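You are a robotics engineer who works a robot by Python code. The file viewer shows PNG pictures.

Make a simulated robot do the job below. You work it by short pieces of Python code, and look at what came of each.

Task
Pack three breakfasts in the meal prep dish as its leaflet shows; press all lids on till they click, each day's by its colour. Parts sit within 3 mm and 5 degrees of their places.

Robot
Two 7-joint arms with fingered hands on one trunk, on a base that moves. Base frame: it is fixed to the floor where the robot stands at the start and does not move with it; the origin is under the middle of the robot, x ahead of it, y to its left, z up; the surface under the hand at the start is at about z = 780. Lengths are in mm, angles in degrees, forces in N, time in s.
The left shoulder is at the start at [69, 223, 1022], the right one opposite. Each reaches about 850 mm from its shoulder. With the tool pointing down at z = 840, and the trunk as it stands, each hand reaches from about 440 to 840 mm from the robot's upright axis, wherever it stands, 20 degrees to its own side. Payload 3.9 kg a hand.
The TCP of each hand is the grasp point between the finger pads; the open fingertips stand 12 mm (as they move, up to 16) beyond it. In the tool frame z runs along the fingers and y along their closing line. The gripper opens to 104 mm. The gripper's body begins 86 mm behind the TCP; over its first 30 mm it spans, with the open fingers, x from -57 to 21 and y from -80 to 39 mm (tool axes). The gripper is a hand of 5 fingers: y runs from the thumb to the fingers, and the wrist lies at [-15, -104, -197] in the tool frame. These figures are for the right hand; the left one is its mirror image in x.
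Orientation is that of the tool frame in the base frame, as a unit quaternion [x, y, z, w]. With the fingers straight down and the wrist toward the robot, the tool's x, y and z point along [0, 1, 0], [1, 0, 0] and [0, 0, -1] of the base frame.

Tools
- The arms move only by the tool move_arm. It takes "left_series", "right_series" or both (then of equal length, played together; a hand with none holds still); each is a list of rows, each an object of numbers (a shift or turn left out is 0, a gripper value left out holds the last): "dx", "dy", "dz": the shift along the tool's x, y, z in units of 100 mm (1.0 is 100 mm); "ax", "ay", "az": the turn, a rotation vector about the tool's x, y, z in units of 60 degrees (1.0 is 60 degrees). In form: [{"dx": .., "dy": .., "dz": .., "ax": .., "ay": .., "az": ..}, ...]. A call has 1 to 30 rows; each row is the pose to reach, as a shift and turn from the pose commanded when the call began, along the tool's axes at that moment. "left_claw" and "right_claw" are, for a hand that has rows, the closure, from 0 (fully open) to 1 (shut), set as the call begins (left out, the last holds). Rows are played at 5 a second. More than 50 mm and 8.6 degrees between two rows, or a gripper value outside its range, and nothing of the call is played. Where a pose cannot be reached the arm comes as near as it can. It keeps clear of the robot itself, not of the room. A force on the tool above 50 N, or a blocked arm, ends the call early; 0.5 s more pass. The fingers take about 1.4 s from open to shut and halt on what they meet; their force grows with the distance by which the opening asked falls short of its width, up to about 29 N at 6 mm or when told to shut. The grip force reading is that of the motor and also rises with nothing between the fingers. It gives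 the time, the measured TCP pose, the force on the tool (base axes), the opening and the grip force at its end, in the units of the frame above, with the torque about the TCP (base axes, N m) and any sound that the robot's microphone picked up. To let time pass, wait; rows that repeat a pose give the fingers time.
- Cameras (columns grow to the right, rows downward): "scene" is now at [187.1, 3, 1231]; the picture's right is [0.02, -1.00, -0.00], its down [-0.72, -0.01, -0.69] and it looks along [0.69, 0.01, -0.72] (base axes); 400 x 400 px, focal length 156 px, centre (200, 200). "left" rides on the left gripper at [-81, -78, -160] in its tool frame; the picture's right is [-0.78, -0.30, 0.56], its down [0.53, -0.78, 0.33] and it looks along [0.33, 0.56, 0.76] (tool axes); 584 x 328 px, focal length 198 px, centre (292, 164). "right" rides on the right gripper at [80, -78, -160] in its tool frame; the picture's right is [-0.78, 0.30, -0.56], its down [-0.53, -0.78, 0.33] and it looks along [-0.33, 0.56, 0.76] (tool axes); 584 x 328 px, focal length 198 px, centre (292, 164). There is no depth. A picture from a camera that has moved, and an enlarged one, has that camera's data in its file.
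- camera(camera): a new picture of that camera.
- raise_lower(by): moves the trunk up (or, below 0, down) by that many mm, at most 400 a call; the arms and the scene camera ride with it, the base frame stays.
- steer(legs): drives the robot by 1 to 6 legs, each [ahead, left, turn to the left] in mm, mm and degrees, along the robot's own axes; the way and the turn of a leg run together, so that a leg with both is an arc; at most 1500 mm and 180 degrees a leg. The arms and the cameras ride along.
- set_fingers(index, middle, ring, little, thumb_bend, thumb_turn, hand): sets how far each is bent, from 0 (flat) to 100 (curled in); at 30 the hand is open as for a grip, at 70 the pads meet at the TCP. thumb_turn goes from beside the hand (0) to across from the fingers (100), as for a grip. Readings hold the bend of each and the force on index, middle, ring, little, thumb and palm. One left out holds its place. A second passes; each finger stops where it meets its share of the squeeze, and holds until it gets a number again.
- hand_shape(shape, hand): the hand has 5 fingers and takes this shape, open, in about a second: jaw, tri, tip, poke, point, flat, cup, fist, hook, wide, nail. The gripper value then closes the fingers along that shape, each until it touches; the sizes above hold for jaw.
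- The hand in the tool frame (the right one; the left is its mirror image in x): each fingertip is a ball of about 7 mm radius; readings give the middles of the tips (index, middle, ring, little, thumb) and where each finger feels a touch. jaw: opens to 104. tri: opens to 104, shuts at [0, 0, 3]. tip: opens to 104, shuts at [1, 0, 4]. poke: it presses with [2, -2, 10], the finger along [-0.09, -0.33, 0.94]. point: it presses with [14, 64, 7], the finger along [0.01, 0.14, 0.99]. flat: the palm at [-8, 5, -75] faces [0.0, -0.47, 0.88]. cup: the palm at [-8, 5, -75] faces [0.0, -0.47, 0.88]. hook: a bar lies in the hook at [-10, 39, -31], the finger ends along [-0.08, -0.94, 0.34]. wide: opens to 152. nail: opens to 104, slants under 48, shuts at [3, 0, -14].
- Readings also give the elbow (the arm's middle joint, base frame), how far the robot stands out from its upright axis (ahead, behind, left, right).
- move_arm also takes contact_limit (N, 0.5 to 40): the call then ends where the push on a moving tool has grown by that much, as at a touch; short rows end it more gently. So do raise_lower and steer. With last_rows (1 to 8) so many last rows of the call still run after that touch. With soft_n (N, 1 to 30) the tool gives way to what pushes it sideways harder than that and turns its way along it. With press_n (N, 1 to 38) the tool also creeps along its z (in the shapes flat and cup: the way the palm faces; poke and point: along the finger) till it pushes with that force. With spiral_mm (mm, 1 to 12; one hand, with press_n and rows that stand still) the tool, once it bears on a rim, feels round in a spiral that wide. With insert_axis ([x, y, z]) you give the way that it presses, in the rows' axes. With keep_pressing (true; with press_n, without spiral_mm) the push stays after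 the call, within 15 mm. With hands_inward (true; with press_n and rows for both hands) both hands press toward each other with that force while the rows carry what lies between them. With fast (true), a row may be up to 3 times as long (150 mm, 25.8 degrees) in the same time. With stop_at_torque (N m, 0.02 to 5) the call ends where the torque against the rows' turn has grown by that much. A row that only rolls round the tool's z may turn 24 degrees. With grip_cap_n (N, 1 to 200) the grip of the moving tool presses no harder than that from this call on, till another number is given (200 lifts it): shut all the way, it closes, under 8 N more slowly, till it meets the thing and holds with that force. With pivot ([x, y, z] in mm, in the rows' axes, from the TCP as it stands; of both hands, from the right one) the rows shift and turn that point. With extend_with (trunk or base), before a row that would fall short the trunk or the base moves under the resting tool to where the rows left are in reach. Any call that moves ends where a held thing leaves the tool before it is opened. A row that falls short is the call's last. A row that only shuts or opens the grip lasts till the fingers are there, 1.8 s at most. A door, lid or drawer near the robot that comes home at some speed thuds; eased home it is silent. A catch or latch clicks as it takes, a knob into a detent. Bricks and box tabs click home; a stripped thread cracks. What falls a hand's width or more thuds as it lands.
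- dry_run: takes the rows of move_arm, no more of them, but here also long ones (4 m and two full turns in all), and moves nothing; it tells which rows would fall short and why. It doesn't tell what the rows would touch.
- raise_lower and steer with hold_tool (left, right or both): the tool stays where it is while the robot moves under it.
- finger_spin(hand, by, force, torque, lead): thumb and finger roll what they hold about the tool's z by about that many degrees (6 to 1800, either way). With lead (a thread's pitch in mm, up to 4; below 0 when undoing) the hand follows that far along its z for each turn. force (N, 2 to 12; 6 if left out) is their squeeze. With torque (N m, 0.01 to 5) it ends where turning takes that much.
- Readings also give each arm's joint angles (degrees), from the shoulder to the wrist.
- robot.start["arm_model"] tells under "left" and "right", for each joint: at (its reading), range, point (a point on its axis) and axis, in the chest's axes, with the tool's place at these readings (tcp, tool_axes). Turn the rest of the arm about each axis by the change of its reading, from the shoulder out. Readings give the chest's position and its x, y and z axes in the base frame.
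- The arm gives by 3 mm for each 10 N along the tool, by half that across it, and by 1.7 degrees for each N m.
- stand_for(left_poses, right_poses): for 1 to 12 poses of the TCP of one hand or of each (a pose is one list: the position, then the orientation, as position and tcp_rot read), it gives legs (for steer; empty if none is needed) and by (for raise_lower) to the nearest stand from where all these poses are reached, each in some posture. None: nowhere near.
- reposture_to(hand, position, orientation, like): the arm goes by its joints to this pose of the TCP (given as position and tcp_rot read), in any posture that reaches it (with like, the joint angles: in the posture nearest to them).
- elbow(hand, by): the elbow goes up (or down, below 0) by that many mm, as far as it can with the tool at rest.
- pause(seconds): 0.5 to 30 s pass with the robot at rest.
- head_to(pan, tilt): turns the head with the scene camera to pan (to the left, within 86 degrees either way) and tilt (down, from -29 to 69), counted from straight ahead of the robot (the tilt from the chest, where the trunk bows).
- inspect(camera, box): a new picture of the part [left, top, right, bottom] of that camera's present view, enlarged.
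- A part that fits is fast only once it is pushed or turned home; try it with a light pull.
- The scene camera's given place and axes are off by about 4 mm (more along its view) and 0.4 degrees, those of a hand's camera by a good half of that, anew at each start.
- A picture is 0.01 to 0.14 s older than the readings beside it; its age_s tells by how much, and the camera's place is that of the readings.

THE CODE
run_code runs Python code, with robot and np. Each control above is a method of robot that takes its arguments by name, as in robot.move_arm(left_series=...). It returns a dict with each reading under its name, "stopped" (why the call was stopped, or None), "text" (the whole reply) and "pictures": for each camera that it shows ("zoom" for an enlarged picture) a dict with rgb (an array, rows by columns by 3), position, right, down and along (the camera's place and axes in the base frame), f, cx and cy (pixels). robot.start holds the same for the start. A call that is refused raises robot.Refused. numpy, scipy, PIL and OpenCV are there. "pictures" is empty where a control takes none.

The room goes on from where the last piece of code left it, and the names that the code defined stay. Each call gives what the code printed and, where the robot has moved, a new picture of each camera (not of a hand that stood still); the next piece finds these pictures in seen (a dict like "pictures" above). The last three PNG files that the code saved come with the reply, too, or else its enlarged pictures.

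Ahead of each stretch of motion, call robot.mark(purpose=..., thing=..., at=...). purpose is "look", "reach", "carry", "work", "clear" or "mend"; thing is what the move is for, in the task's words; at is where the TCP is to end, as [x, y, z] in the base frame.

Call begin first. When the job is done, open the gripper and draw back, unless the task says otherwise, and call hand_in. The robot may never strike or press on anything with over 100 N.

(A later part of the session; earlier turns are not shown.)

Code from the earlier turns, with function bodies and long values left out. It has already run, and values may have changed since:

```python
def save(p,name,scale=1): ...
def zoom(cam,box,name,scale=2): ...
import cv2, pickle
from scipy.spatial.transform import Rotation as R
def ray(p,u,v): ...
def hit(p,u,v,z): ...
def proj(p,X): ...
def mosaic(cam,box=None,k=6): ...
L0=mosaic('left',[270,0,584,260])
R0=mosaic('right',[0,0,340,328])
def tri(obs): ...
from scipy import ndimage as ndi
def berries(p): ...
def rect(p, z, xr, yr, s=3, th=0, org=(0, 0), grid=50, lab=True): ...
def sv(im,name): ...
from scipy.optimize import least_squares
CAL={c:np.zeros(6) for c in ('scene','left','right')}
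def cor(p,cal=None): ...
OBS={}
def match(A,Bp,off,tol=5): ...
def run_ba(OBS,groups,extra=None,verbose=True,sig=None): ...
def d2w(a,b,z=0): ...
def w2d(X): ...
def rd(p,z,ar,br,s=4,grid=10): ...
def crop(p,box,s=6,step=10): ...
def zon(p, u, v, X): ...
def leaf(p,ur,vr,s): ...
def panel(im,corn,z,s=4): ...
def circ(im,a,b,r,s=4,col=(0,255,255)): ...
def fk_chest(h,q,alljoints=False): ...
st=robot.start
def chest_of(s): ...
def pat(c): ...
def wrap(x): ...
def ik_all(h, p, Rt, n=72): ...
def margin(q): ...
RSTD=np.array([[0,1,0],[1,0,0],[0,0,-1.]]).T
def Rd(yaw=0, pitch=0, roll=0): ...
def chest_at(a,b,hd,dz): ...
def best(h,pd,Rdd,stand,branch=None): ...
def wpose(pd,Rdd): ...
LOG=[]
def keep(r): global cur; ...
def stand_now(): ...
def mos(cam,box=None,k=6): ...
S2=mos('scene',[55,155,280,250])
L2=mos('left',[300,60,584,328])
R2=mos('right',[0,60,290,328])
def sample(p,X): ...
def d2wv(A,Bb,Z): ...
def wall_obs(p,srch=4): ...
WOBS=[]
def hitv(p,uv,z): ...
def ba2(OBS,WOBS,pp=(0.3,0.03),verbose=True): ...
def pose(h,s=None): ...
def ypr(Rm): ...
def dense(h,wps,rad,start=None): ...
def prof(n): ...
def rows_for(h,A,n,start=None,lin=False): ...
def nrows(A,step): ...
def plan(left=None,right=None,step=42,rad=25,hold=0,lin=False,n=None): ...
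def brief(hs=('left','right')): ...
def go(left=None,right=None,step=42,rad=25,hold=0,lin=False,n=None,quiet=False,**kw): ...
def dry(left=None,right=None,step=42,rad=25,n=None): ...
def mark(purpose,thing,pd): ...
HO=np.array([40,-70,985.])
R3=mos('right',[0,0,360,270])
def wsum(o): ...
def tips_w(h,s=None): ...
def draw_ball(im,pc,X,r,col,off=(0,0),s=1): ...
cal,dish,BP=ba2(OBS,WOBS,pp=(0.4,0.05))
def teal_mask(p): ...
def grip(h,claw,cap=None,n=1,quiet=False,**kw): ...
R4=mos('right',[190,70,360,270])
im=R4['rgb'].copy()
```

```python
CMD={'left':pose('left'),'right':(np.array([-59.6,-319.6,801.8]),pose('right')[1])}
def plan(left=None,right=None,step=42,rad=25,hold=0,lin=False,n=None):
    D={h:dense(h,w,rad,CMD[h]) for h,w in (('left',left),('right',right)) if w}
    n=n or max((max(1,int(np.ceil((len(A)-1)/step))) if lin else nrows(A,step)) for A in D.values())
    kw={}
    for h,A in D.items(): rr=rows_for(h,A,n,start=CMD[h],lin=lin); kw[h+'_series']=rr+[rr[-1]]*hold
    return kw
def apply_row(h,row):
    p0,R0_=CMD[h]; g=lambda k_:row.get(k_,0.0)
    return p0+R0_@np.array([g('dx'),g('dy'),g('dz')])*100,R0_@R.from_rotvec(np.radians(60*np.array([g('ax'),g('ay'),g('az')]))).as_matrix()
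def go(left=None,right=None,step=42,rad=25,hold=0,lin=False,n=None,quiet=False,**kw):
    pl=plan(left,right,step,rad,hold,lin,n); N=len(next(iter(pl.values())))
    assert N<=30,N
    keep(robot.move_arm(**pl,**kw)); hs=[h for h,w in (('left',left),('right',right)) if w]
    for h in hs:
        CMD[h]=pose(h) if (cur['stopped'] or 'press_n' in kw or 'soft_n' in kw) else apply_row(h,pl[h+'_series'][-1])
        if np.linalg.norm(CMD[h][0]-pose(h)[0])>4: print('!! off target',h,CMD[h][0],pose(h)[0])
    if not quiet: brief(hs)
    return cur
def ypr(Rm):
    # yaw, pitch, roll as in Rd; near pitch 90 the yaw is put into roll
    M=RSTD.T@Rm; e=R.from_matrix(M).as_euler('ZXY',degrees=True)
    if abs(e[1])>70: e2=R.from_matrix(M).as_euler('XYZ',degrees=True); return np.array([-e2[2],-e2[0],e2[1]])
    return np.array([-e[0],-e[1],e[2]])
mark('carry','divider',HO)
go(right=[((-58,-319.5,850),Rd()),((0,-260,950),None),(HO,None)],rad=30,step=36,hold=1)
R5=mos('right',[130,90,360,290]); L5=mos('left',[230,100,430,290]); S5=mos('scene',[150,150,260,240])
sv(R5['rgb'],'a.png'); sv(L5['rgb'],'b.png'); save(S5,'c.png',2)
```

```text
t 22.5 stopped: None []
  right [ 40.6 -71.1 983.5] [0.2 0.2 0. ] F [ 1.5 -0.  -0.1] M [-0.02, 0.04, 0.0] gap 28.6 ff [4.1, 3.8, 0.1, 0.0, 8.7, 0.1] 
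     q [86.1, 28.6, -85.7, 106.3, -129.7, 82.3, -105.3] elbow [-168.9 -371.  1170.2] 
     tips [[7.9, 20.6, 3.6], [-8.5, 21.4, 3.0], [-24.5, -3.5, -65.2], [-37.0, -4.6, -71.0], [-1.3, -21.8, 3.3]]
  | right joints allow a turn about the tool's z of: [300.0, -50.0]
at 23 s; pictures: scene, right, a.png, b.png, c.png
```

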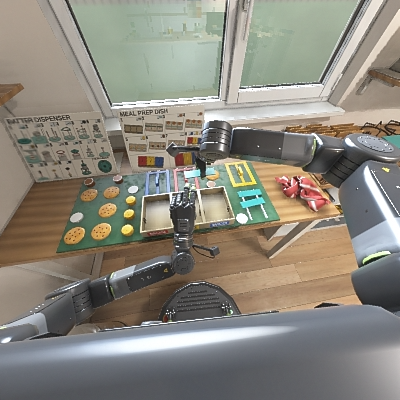

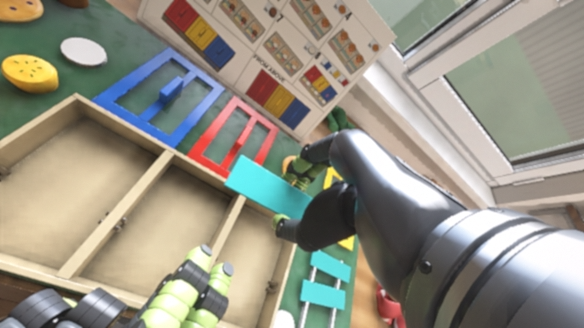

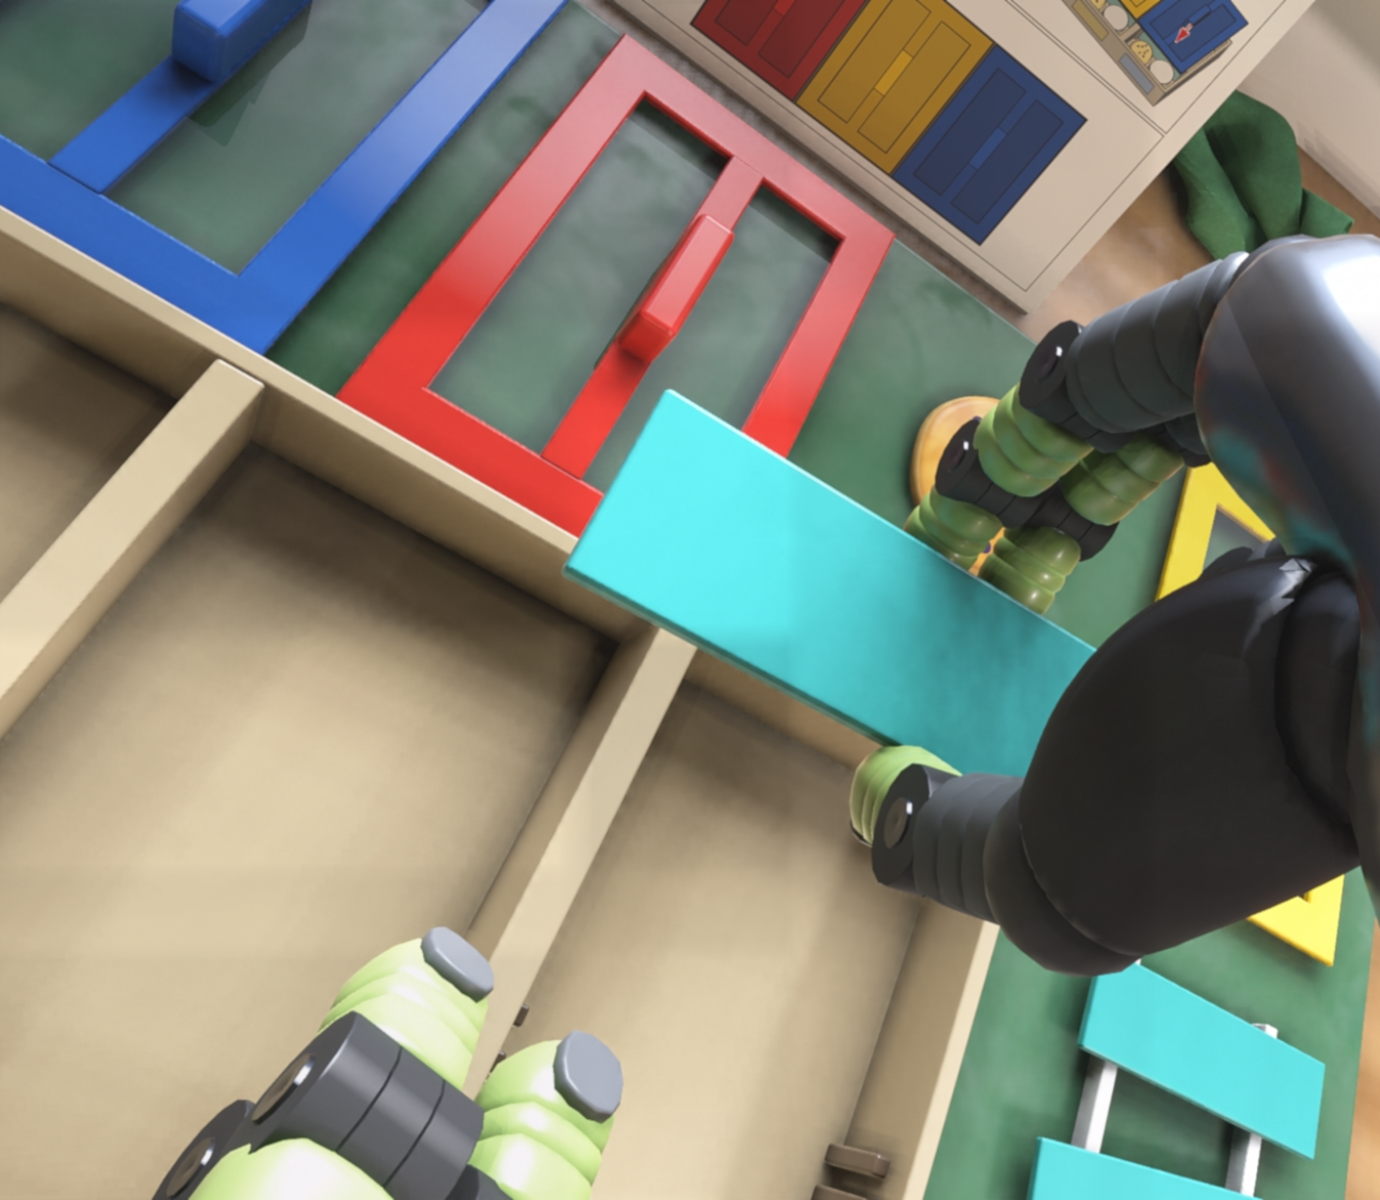

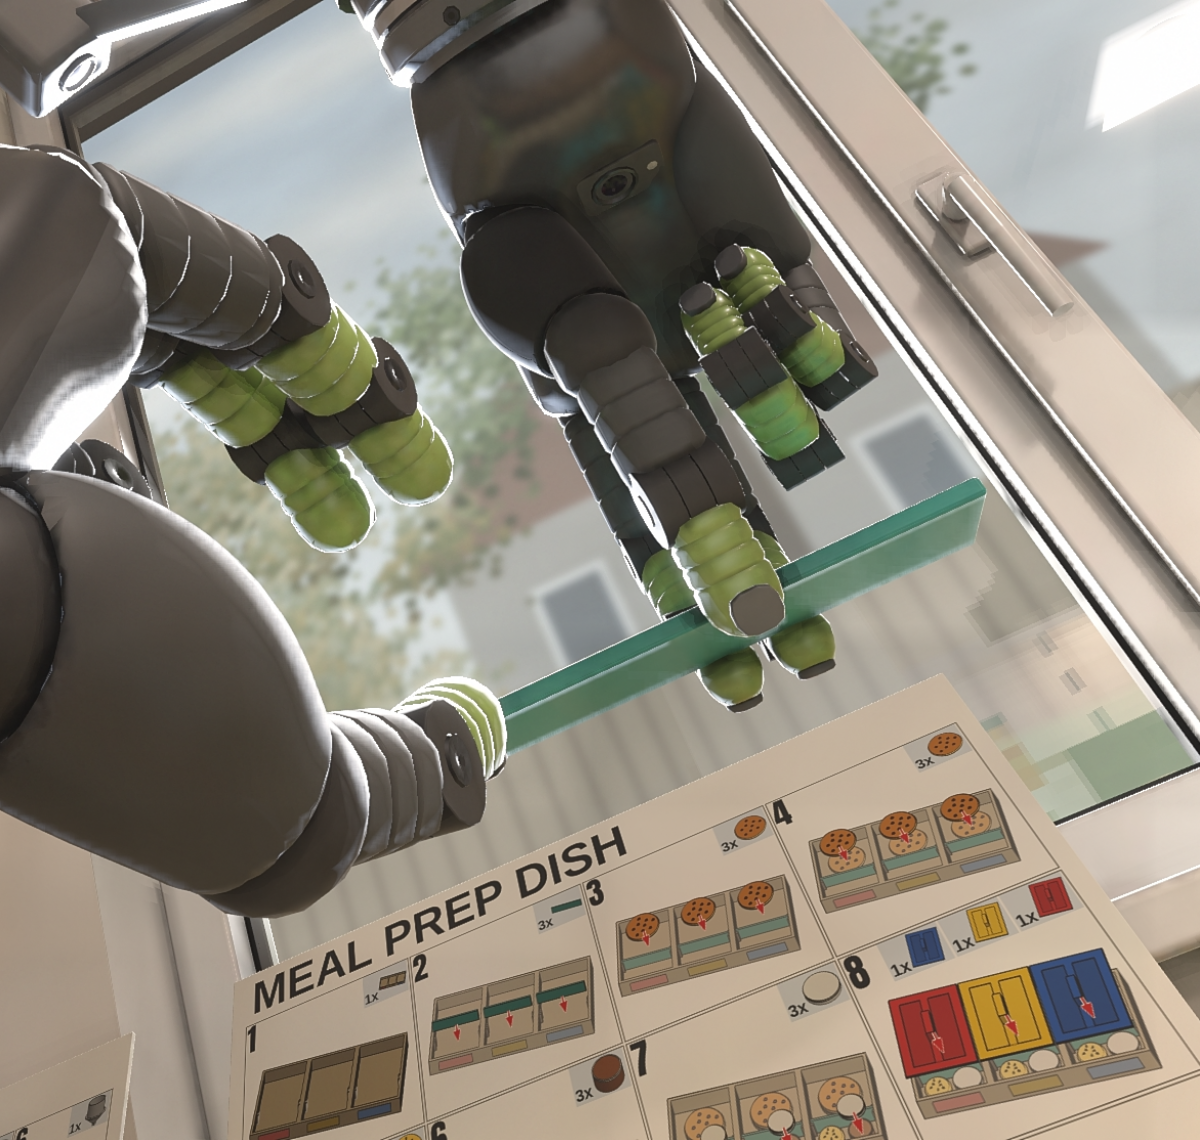

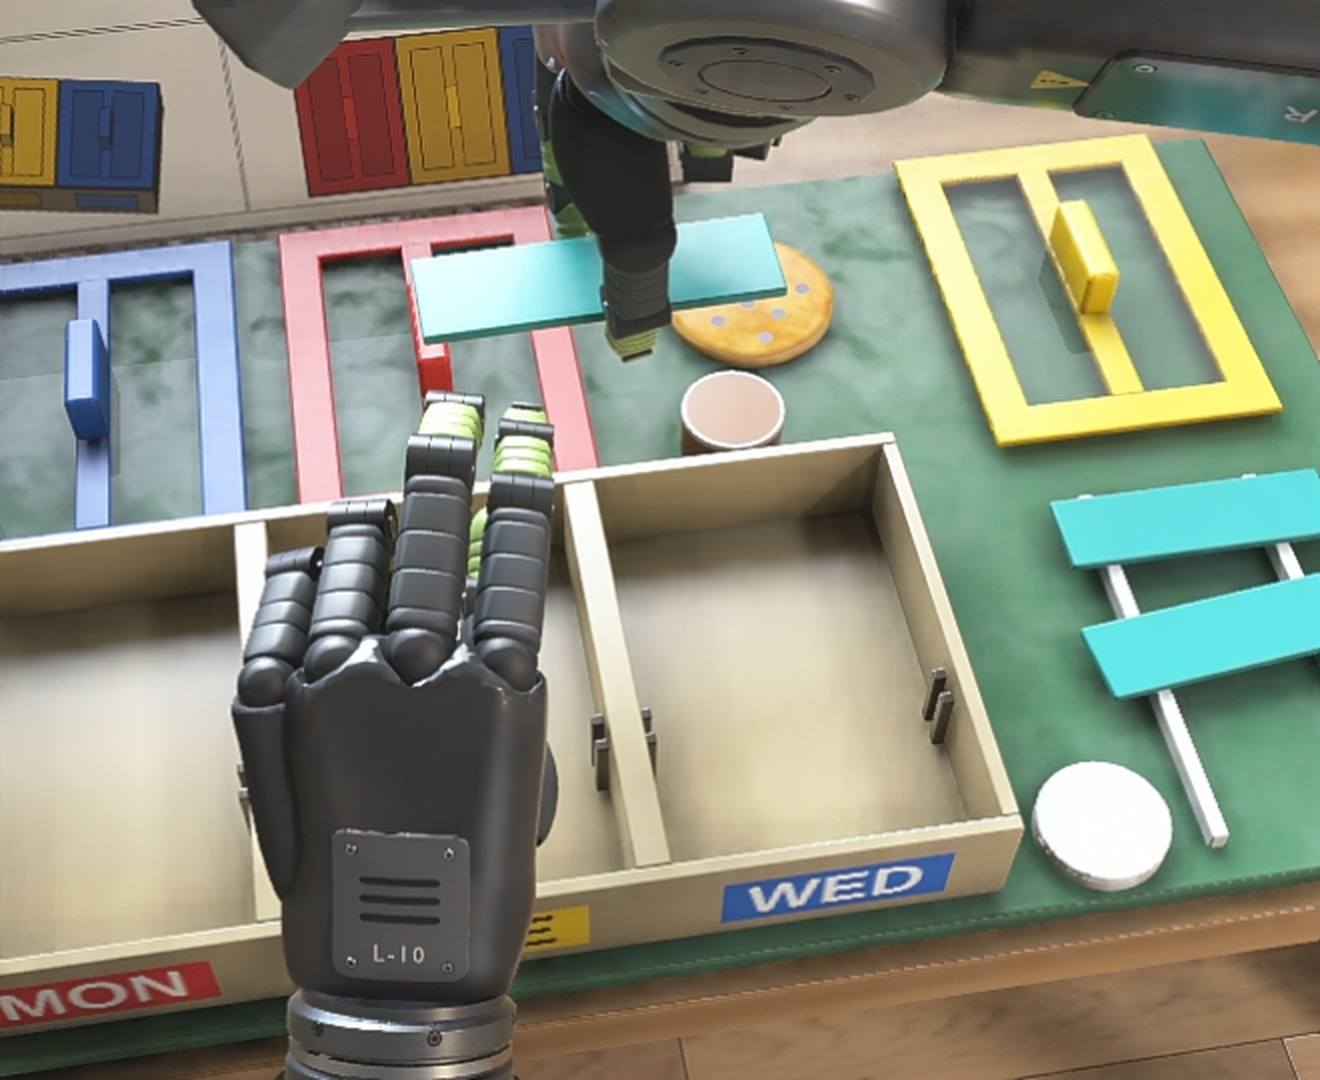

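```python
from scipy.spatial import ConvexHull
def projd(pc,Xd): Xd=np.asarray(Xd,float); return proj(pc,d2wv(Xd[...,0],Xd[...,1],Xd[...,2]))
def boxpts(dim): return np.array([[i,j,k_] for i in(-.5,.5) for j in(-.5,.5) for k_ in(-.5,.5)])*dim
DIV=np.array([112.8,32,4.0])
def teal_in(c): return (c[...,1]-c[...,0]>22)&(c[...,2]-c[...,0]>12)&(c[...,2]>0.7*c[...,1])
def sil_obs(pc,Xd,srch,inside,stepmm=2.5):
    uv=projd(pc,Xd); hull=ConvexHull(uv).vertices; cen=uv[hull].mean(0); out=[]; H,Wd=pc['rgb'].shape[:2]
    for i,j in zip(hull,np.roll(hull,-1)):
        L_=np.linalg.norm(Xd[i]-Xd[j]); n=max(1,int(L_/stepmm)) if L_>6 else (2 if L_>2 else 1)
        d=uv[j]-uv[i]; ln=np.linalg.norm(d)
        if ln<2: continue
        d/=ln; nr=np.array([d[1],-d[0]]); nr*=np.sign(nr@(uv[i]-cen))
        for t in (np.arange(n)+1)/(n+1):
            c=projd(pc,Xd[i]*(1-t)+Xd[j]*t); s=np.arange(-srch-5,srch+5.1,0.5)
            G=c+s[None,:,None]*nr+np.array([-2,-1,0,1,2])[:,None,None]*d-0.5
            if G[...,0].min()<0 or G[...,1].min()<0 or G[...,0].max()>Wd-1 or G[...,1].max()>H-1: continue
            pr=np.stack([ndi.map_coordinates(pc['rgb'][...,k_],[G[...,1],G[...,0]],order=1,output=float) for k_ in range(3)],-1).mean(0)
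            g=np.linalg.norm(ndi.gaussian_filter1d(pr,1.8,axis=0,order=1),axis=1)*2
            ins=inside(pr); cand=[k_ for k_ in range(10,len(s)-10) if g[k_]>=g[k_-1] and g[k_]>g[k_+1] and g[k_]>5 and ins[k_-8:k_-4].all() and not ins[k_+5:k_+9].any()]
            if not cand: continue
            k_=max(cand,key=lambda k_:g[k_]); off=0.5*(g[k_-1]-g[k_+1])/(g[k_-1]-2*g[k_]+g[k_+1])
            out.append((i,j,t,c+(s[k_]+0.5*off)*nr,nr))
    return out
def fit_rigid(pics,model,p0,R0_,inside,srchs=(20,10,5,4),prior=(5,5),bev=0.0,obsf=None,verbose=True):
    pcs=[cor(p) for p in pics]; x=np.zeros(6)
    def X(x): return p0+x[:3]+model@(R.from_rotvec(np.radians(x[3:])).as_matrix()@R0_).T
    for sr in srchs:
        Xd=X(x); ob=[(obsf or sil_obs)(pc,Xd,sr,inside) for pc in pcs]
        arr=[(pc,np.array([o[0] for o in O]),np.array([o[1] for o in O]),np.array([o[2] for o in O]),np.array([o[3] for o in O]),np.array([o[4] for o in O])) for pc,O in zip(pcs,ob) if O]
        def f(x):
            Xd=X(x); res=[]
            for pc,I,J,T,U,Nn in arr:
                Y=Xd[I]*(1-T[:,None])+Xd[J]*T[:,None]; res.append(((projd(pc,Y)-U)*Nn).sum(1)-bev*pc['f']/np.linalg.norm(Y-w2d(pc['position']),axis=1))
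            res.append(x/np.repeat(prior,3) if len(prior)==2 else x/np.array(prior)); return np.concatenate(res)
        s=least_squares(f,x,loss='cauchy',f_scale=max(1,sr/4)); x=s.x
    sd=np.sqrt(np.diag(np.linalg.pinv(s.jac.T@s.jac)))
    if verbose: print('fit n',[len(o) for o in ob],'medres',np.median(np.abs(s.fun)).round(2),'dx',x.round(2).tolist(),'sd',sd.round(2).tolist())
    return p0+x[:3],R.from_rotvec(np.radians(x[3:])).as_matrix()@R0_,ob
def overlay(p,Xd,ob=None,pad=40,maxs=900,edges=None):
    pc=cor(p); uv=projd(pc,Xd); H,Wd=p['rgb'].shape[:2]
    l,t=np.maximum(uv.min(0)-pad,0).astype(int); r_,b=np.minimum(uv.max(0)+pad,(Wd,H)).astype(int)
    s=maxs/max(r_-l,b-t); im=cv2.resize(p['rgb'][t:b,l:r_],None,fx=s,fy=s,interpolation=cv2.INTER_CUBIC)
    w=(uv-(l,t))*s-0.5; hull=ConvexHull(uv).vertices
    cv2.polylines(im,[np.round(w[hull]*16).astype(np.int32)],True,(255,0,255),1,cv2.LINE_AA,4)
    for o in ob or []: cv2.circle(im,tuple(np.round(((o[3]-(l,t))*s-0.5)*16).astype(int)),24,(255,0,0),-1,cv2.LINE_AA,4)
    return im
def row_of(ims):
    H=max(i.shape[0] for i in ims); return np.hstack([np.pad(i,((0,H-i.shape[0]),(0,0),(0,0))) for i in ims])
pr_,Rr_=pose('right')
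# plate frame: x long, y width, z normal = right tool axes
p0=pr_+Rr_@np.array([5,2,3.5])
pp,Rp,ob=fit_rigid([R5,L5,S5],boxpts(DIV),p0,Rr_,teal_in,bev=0.15)
print('plate',pp,ypr(Rp),'in right tool',Rr_.T@(pp-pr_))
sv(row_of([overlay(p,pp+boxpts(DIV)@Rp.T,o,maxs=640) for p,o in zip((R5,L5,S5),ob)]),'a.png')
```

```text
fit n [43, 0, 74] medres 0.17 dx [1.04, 0.83, -0.64, -0.13, -3.89, 1.08] sd [0.12, 0.08, 0.22, 0.37, 0.37, 0.2]
plate [ 43.6 -65.2 979.4] [ 1.3  4.  -0.2] in right tool [5.8 3.  4.1]
at 23 s; pictures: a.png
```

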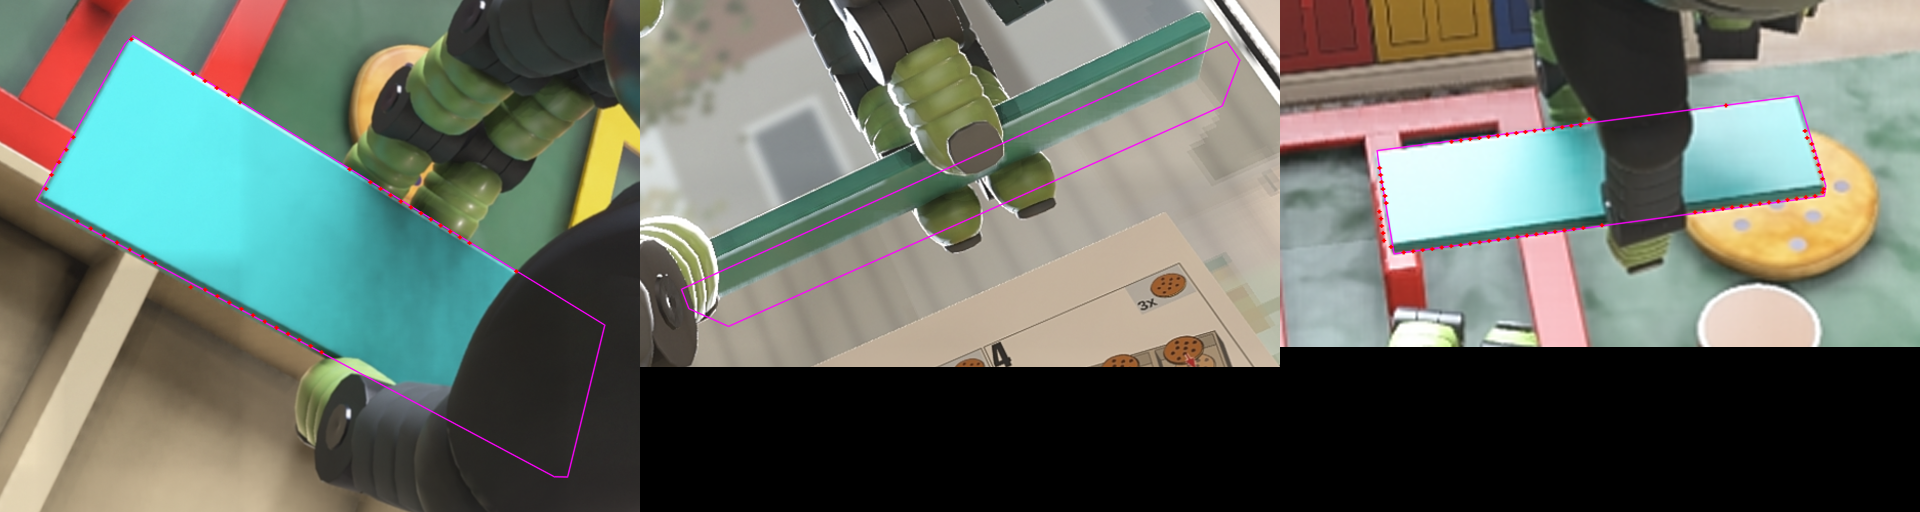

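```python
ims=[]
for p,box in ((L5,(230,330,1020,820)),(R5,(250,650,1040,1200)),(S5,(170,60,420,260))):
    l,t,r_,b=box; s=660/(r_-l); im=cv2.resize(p['rgb'][t:b,l:r_],None,fx=s,fy=s,interpolation=cv2.INTER_CUBIC)
    for h,col in (('right',(255,0,255)),('left',(0,255,255))):
        for X,rr in zip(tips_w(h)[[0,1,4]],(7,7,8)): draw_ball(im,cor(p),X,rr,col,(l,t),s)
    ims.append(im)
sv(row_of(ims),'a.png')
brief(); 
for p,h in ((L5,'left'),(R5,'right')):
    Rt=R.from_quat(cur[h+'_tcp_rot']); print(h,Rt.inv().apply(p['position']-np.array(cur[h+'_position'])),np.round(Rt.inv().apply(p['along']),3).tolist())
for h in ('left','right'):
    cp_,cR_=chest_of(cur); p_,Rt=fk_chest(h,cur[h+'_joint angles']); print(h,cp_+cR_@p_-np.array(cur[h+'_position']))
```

```text
t 22.5 stopped: None []
  left [-39.5 -23.1 985.5] [ -0.4  90.5 -12. ] F [ 0.3  0.2 -0.1] M [-0.01, 0.01, 0.01] gap 31.4 ff [0.0, 0.0, 0.0, 0.0, 0.1, 0.1] 
     q [22.6, 21.3, -75.0, 103.8, -104.5, -71.6, 105.8] elbow [-302.3  330.   904.9] 
     tips [[-8.6, 21.1, 4.2], [8.9, 22.1, 3.8], [24.7, -7.8, -55.0], [36.0, -8.2, -61.3], [0.1, -22.7, 3.4]]
  right [ 40.6 -71.1 983.5] [0.2 0.2 0. ] F [ 1.5 -0.  -0.1] M [-0.02, 0.04, 0.0] gap 28.6 ff [4.1, 3.8, 0.1, 0.0, 8.7, 0.1] 
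     q [86.1, 28.6, -85.7, 106.3, -129.7, 82.3, -105.3] elbow [-168.9 -371.  1170.2] 
     tips [[7.9, 20.6, 3.6], [-8.5, 21.4, 3.0], [-24.5, -3.5, -65.2], [-37.0, -4.6, -71.0], [-1.3, -21.8, 3.3]]
  | right joints allow a turn about the tool's z of: [300.0, -50.0]
left [ -79.5  -77.5 -159.6] [0.335, 0.554, 0.762]
right [  80.6  -76.7 -159.5] [-0.333, 0.555, 0.762]
left [-2.2 -0.4  2. ]
right [-2.5 -0.4  2.5]
at 23 s; pictures: a.png
```

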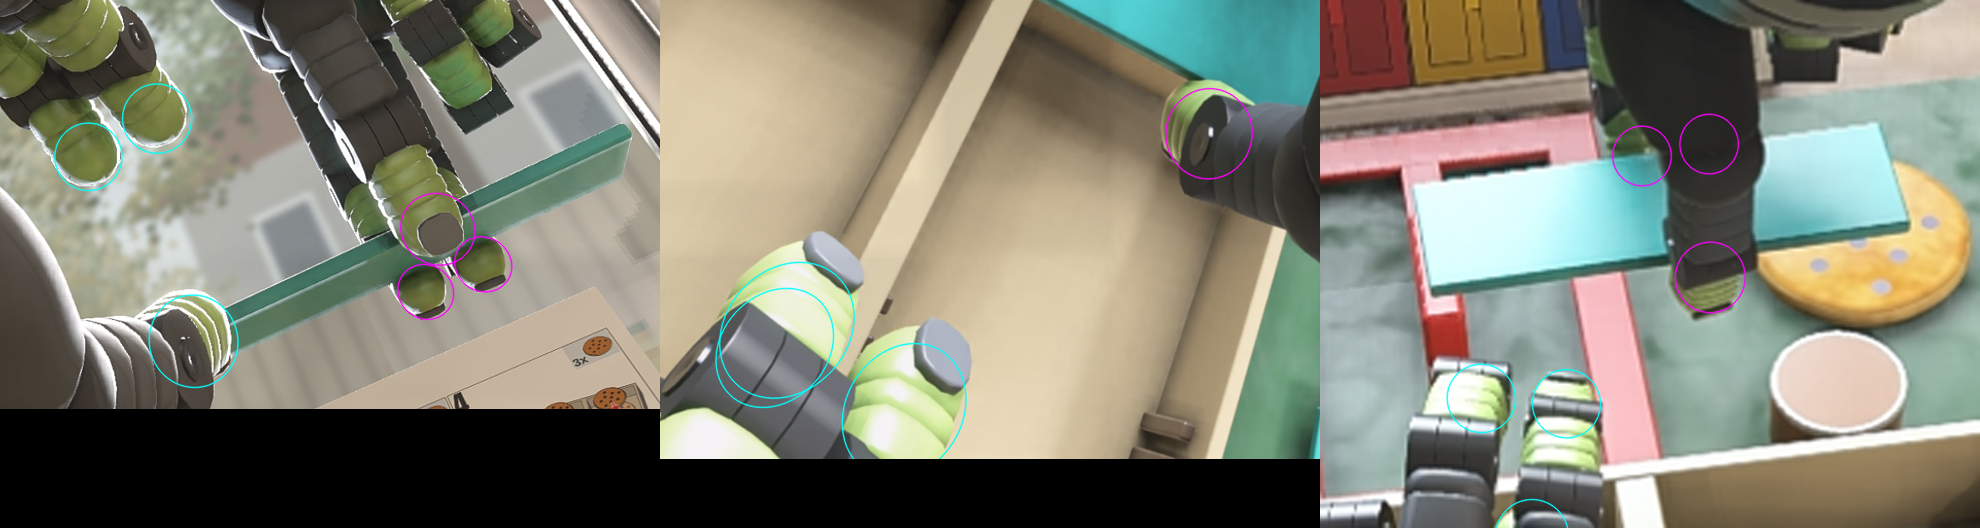

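```python
def teal_in(c): return (c[...,1]-c[...,0]>18)&(c[...,2]-c[...,0]>0)&(c[...,2]>0.72*c[...,1])&((c[...,1]-c[...,0]>45)|(c[...,1]>140)|(c[...,2]>0.82*c[...,1]))
pp,Rp,ob=fit_rigid([R5,L5,S5],boxpts(DIV),pp+[-2,0,5],Rp,teal_in,bev=0.15)
print('plate',pp,ypr(Rp),'in right tool',Rr_.T@(pp-pr_))
sv(row_of([overlay(p,pp+boxpts(DIV)@Rp.T,o,maxs=640) for p,o in zip((R5,L5,S5),ob)]),'a.png')
```

```text
fit n [42, 71, 74] medres 0.42 dx [-1.31, 1.99, 0.75, -0.24, 0.71, -0.44] sd [0.05, 0.08, 0.03, 0.05, 0.11, 0.09]
plate [ 40.3 -63.2 985.1] [ 0.9  3.3 -0.4] in right tool [ 7.8 -0.2 -1.6]
at 23 s; pictures: a.png
```

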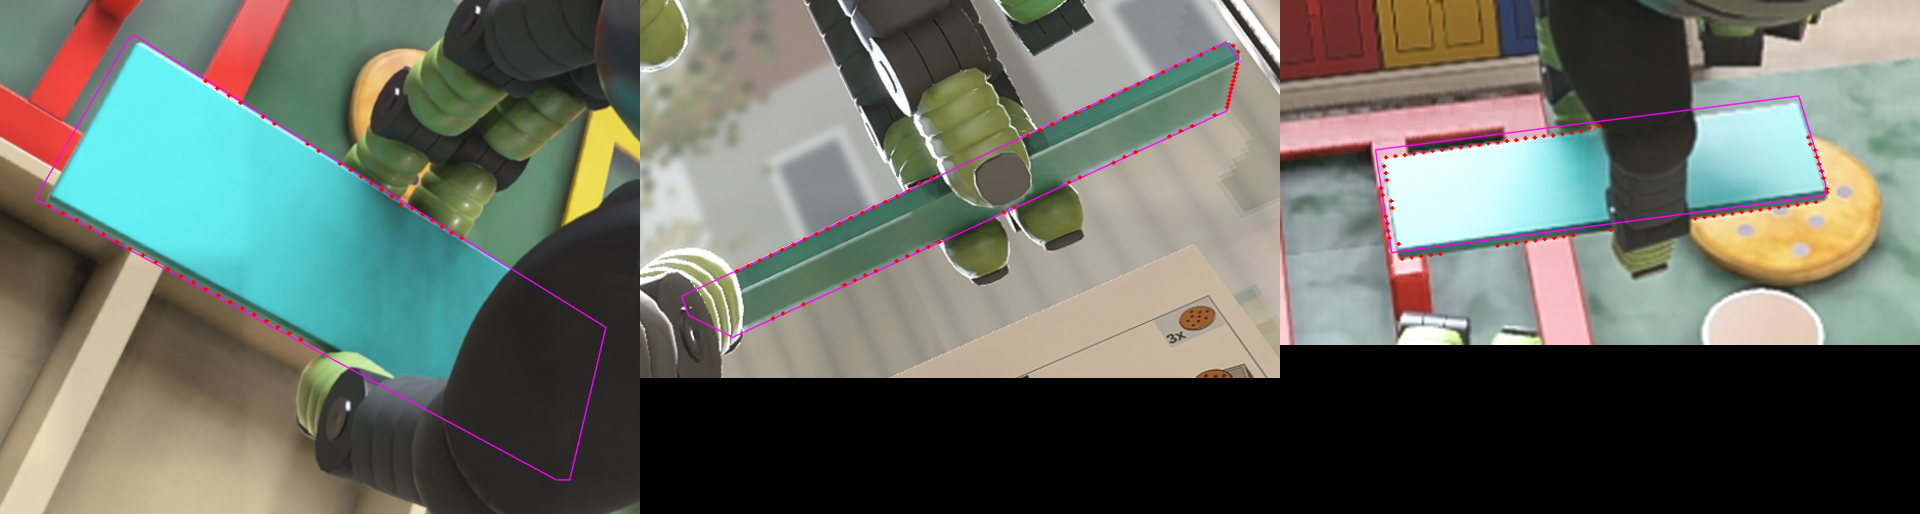

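```python
for p in (R5,L5,S5):
    r=robot.camera(camera=p['cam']); q=r['pictures'][p['cam']]
    print(p['cam'],q['position']-p['position'],np.round(np.degrees(np.cross(p['along'],q['along'])),3).tolist(),[k_ for k_ in r.keys()][:6])
    z=robot.inspect(camera=p['cam'],box=[100,100,200,156])['pictures']['zoom']; print('   ',z['position']-q['position'])
def cam_in_tool(p,s):
    h=p['cam']; Rt=R.from_quat(s[h+'_tcp_rot']); return Rt.inv().apply(p['position']-np.array(s[h+'_position']))
for h in('left','right'): print(h,cam_in_tool(dict(st['pictures'][h],cam=h),st))
print(cam_in_tool(dict(cur['pictures']['right'],cam='right'),cur))
for p in (L2,R2,R3,R4,R5,L5): print(p['cam'],cam_in_tool(p,p['state']))
```

```text
right [0. 0. 0.] [0.0, 0.0, 0.0] ['stopped', 'text', 'taken', 'pictures']
    [0. 0. 0.]
left [0. 0. 0.] [0.0, 0.0, 0.0] ['stopped', 'text', 'taken', 'pictures']
    [0. 0. 0.]
scene [0. 0. 0.] [0.0, 0.0, 0.0] ['stopped', 'text', 'taken', 'pictures']
    [0. 0. 0.]
left [ -79.3  -79.  -159. ]
right [  80.4  -79.4 -159.7]
Traceback (most recent call last):
  File "code37", line 9, in <module>
    print(cam_in_tool(dict(cur['pictures']['right'],cam='right'),cur))
                           ~~~~~~~~~~~~~~~^^^^^^^^^
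KeyError: 'right'
at 23 s; pictures: 276_zoom.png, 278_zoom.png, 280_zoom.png
```

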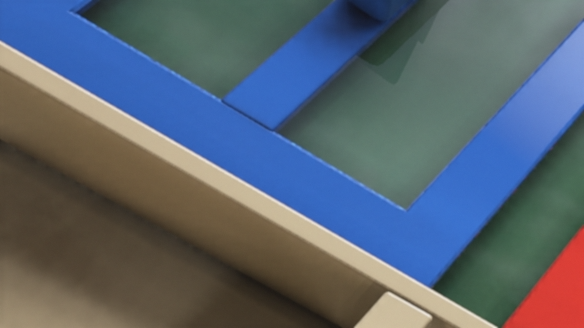

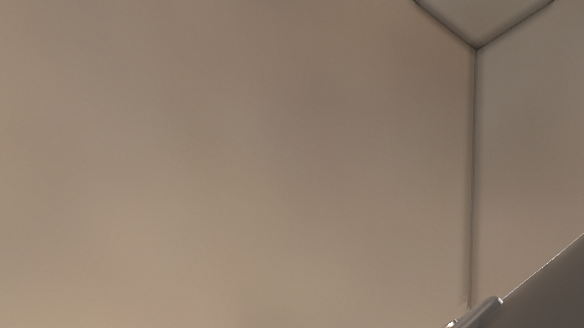

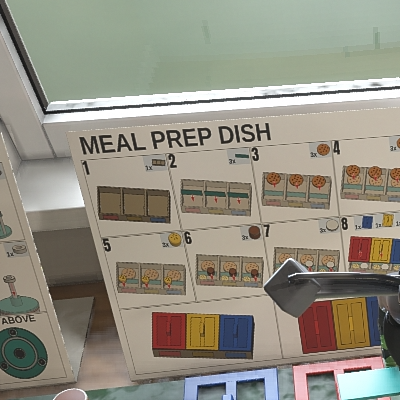

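```python
def camR_in_tool(p,s):
    h=p['cam']; Rt=R.from_quat(s[h+'_tcp_rot']); M=np.array([p['right'],p['down'],p['along']]).T
    return Rt.inv()*R.from_matrix(M)
for p,s in ((L0,st),(L2,L2['state']),(L5,L5['state']),(R0,st),(R2,R2['state']),(R3,R3['state']),(R4,R4['state']),(R5,R5['state'])):
    ref=camR_in_tool(L0 if p['cam']=='left' else R0,st)
    print(p['cam'],cam_in_tool(p,s),np.round(np.degrees((camR_in_tool(p,s)*ref.inv()).as_rotvec()),2).tolist())
for s in LOG:
    cp_,cR_=chest_of(s); print(s['time_s'],[ (cp_+cR_@fk_chest(h,s[h+'_joint angles'])[0]-np.array(s[h+'_position'])).round(1).tolist() for h in('left','right')],s['left_position'],s['chest position'])
```

```text
left [ -79.3  -79.  -159. ] [0.0, 0.0, 0.0]
left [ -80.4  -80.2 -159.3] [-0.09, -0.03, 0.03]
left [ -79.5  -77.5 -159.6] [0.05, -0.01, 0.04]
right [  80.4  -79.4 -159.7] [0.0, 0.0, 0.0]
right [  82.   -77.1 -159.5] [0.1, 0.08, 0.08]
right [  81.   -78.7 -160.6] [0.15, 0.04, 0.07]
right [  78.5  -77.1 -160. ] [0.25, 0.2, -0.07]
right [  80.6  -76.7 -159.5] [0.1, 0.14, 0.07]
1.9 [[-3.3, -1.3, 2.9], [-2.8, -1.1, 2.2]] [512.2, 354.0, 1090.5] [32.4, 0.5, 1030.0]
4.0 [[-3.0, 0.0, 2.1], [-3.0, -0.3, 2.3]] [661.7, 312.5, 1091.1] [81.9, 176.7, 1030.2]
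6.5 [[-4.1, 1.0, 3.9], [-3.9, -0.1, 2.9]] [663.5, 310.1, 1248.7] [33.7, 196.7, 1196.7]
8.5 [[-3.6, 1.0, 3.4], [-1.7, 1.2, 2.7]] [662.3, 311.5, 1250.6] [33.3, 196.9, 1196.8]
9.4 [[-3.6, 1.1, 3.3], [-1.7, 1.1, 2.6]] [662.3, 311.5, 1250.7] [33.3, 196.9, 1196.8]
10.3 [[-3.5, 1.0, 3.3], [-1.7, 1.1, 2.6]] [662.2, 311.5, 1250.7] [33.3, 196.9, 1196.8]
14.9 [[-1.4, 1.5, 2.7], [-2.0, 2.3, 2.1]] [432.8, 15.0, 985.2] [29.9, 196.0, 1196.5]
17.0 [[-1.4, 1.5, 2.8], [-2.1, 2.0, 3.5]] [432.5, 15.3, 985.3] [29.5, 196.4, 1196.5]
18.4 [[-1.4, 1.5, 2.7], [-1.2, -0.1, 1.8]] [432.7, 15.0, 985.2] [29.8, 196.0, 1196.5]
22.5 [[-2.2, -0.4, 2.0], [-2.5, -0.4, 2.5]] [433.8, 14.8, 985.5] [30.7, 194.4, 1195.2]
at 23 s; pictures: none, as the robot has not moved
```

```python
print(CMD['left'][0],ypr(CMD['left'][1]))
RL2=Rd(0,92,-12)
tgt=np.array([32.8,-39.0,984.2])
mark('reach','divider',tgt)
go(left=[(tgt,RL2)],step=20,hold=1)
L6=mos('left',[240,120,420,260]); R6=mos('right',[190,110,360,290])
sv(row_of([cv2.resize(L6['rgb'],None,fx=.85,fy=.85,interpolation=cv2.INTER_AREA),cv2.resize(R6['rgb'],None,fx=.7,fy=.7,interpolation=cv2.INTER_AREA)]),'a.png')
```

```text
[-40.6 -23.3 985.2] [ -0.4  90.4 -12.1]
t 25.1 stopped: stopped in row 7 (right hand): the held thing left the tool; the commanded pose is now the measured one [('heard', 'thud')]
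  left [ 34.4 -37.5 983.3] [  0.3  91.6 -12. ] F [0.4 0.7 0.5] M [-0.03, 0.0, -0.03] gap 31.4 ff [0.0, 0.0, 0.0, 0.1, 0.1, 0.0] 
     q [30.4, 16.5, -72.7, 90.4, -102.0, -69.7, 114.4] elbow [-259.5  299.6  919.1] 
     tips [[-8.6, 21.1, 4.2], [8.9, 22.1, 3.8], [24.7, -7.8, -55.0], [36.0, -8.2, -61.3], [0.1, -22.7, 3.4]]
  | left joints allow a turn about the tool's z of: [270.0, -80.0]
  | heard: thud
  | stopped in row 7 (right hand): the held thing left the tool; the commanded pose is now the measured one
at 25 s; pictures: scene, right, left, a.png
```

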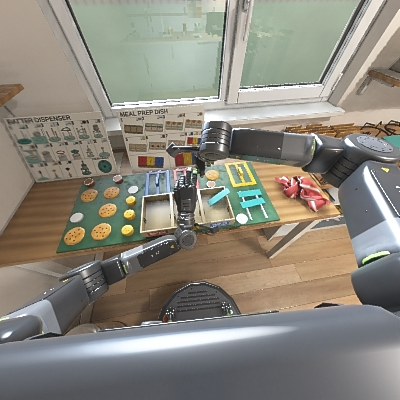

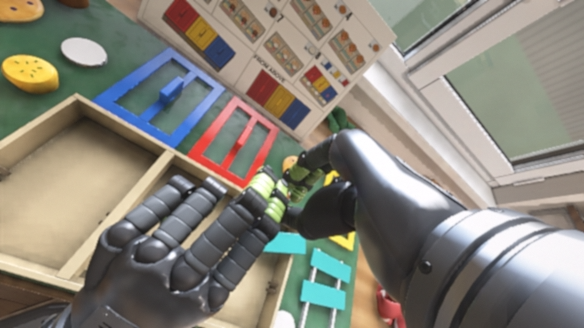

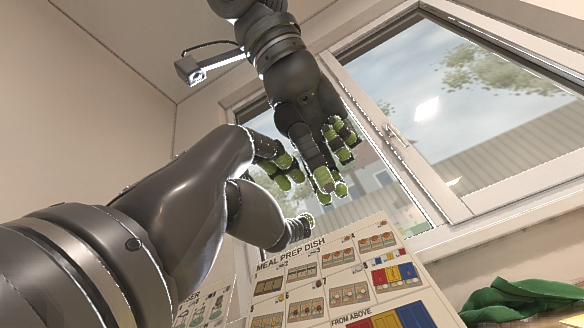

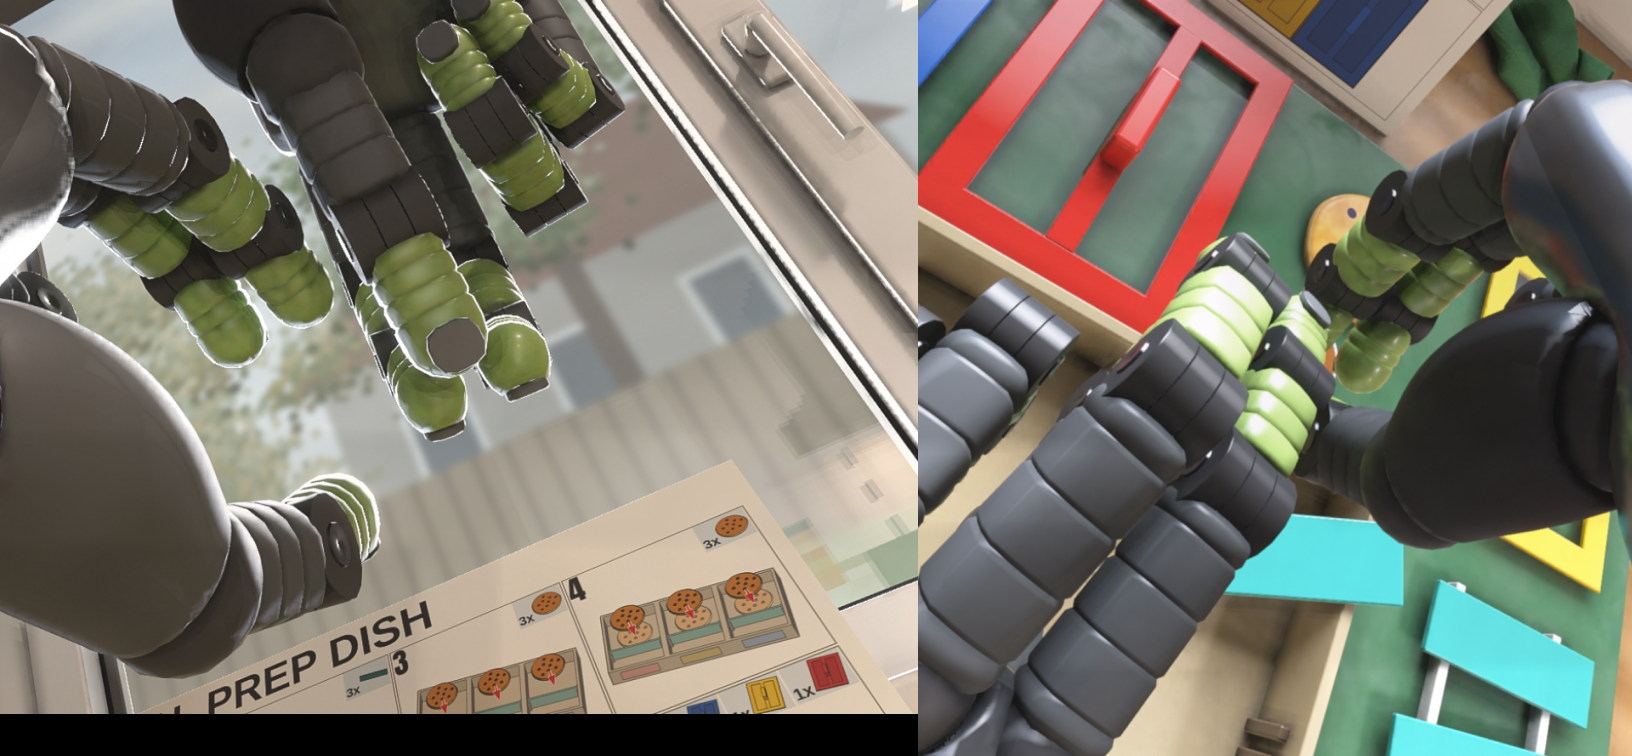

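```python
brief(['right']); print(cur['right_bend'],cur['right_gripper_force'])
S6=mos('scene',[130,150,280,240]); save(S6,'a.png',2)
o=wall_obs(S6); print(wsum(o)); print(wsum(wall_obs(S2)))
R6b=mos('right',[0,80,360,328]); print(wsum(wall_obs(R6b)))
sv(R6b['rgb'][600:,1100:],'b.png')
```

```text
t 25.1 stopped: stopped in row 7 (right hand): the held thing left the tool; the commanded pose is now the measured one [('heard', 'thud')]
  right [ 41.  -70.6 983.3] [0.2 0.1 0.1] F [0.2 0.1 0.2] M [0.0, 0.01, -0.02] gap 10.0 ff [0.1, 0.0, 0.0, 0.1, 0.1, 0.0] 
     q [86.0, 28.5, -85.7, 106.2, -129.7, 82.3, -105.2] elbow [-168.9 -371.  1170.2] 
     tips [[8.5, 14.4, 3.8], [-9.0, 13.4, 3.6], [-24.6, -7.4, -55.8], [-36.2, -8.6, -62.3], [0.7, -12.2, 2.1]]
  | left joints allow a turn about the tool's z of: [270.0, -80.0]
  | heard: thud
  | stopped in row 7 (right hand): the held thing left the tool; the commanded pose is now the measured one
[64.0, 65.0, 95.0, 96.0, 66.0, 100.0] 0.0
[('b', 186, 7, 0.7), ('b', 63, 7, 0.5), ('b', -63, 7, 0.1), ('b', -186, 4, -0.3), ('a', 87, 10, 0.6), ('a', -87, 10, 0.0)]
[('b', 186, 7, 0.6), ('b', 63, 7, 0.3), ('b', -63, 7, -0.0), ('b', -186, 7, -0.3), ('a', 87, 15, 0.7), ('a', -87, 15, 0.1)]
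[('b', 186, 3, -0.5), ('b', 63, 7, -0.4), ('b', -186, 2, -0.4), ('a', 87, 10, 1.4), ('a', -87, 1, 1.2)]
at 25 s; pictures: a.png, b.png
```

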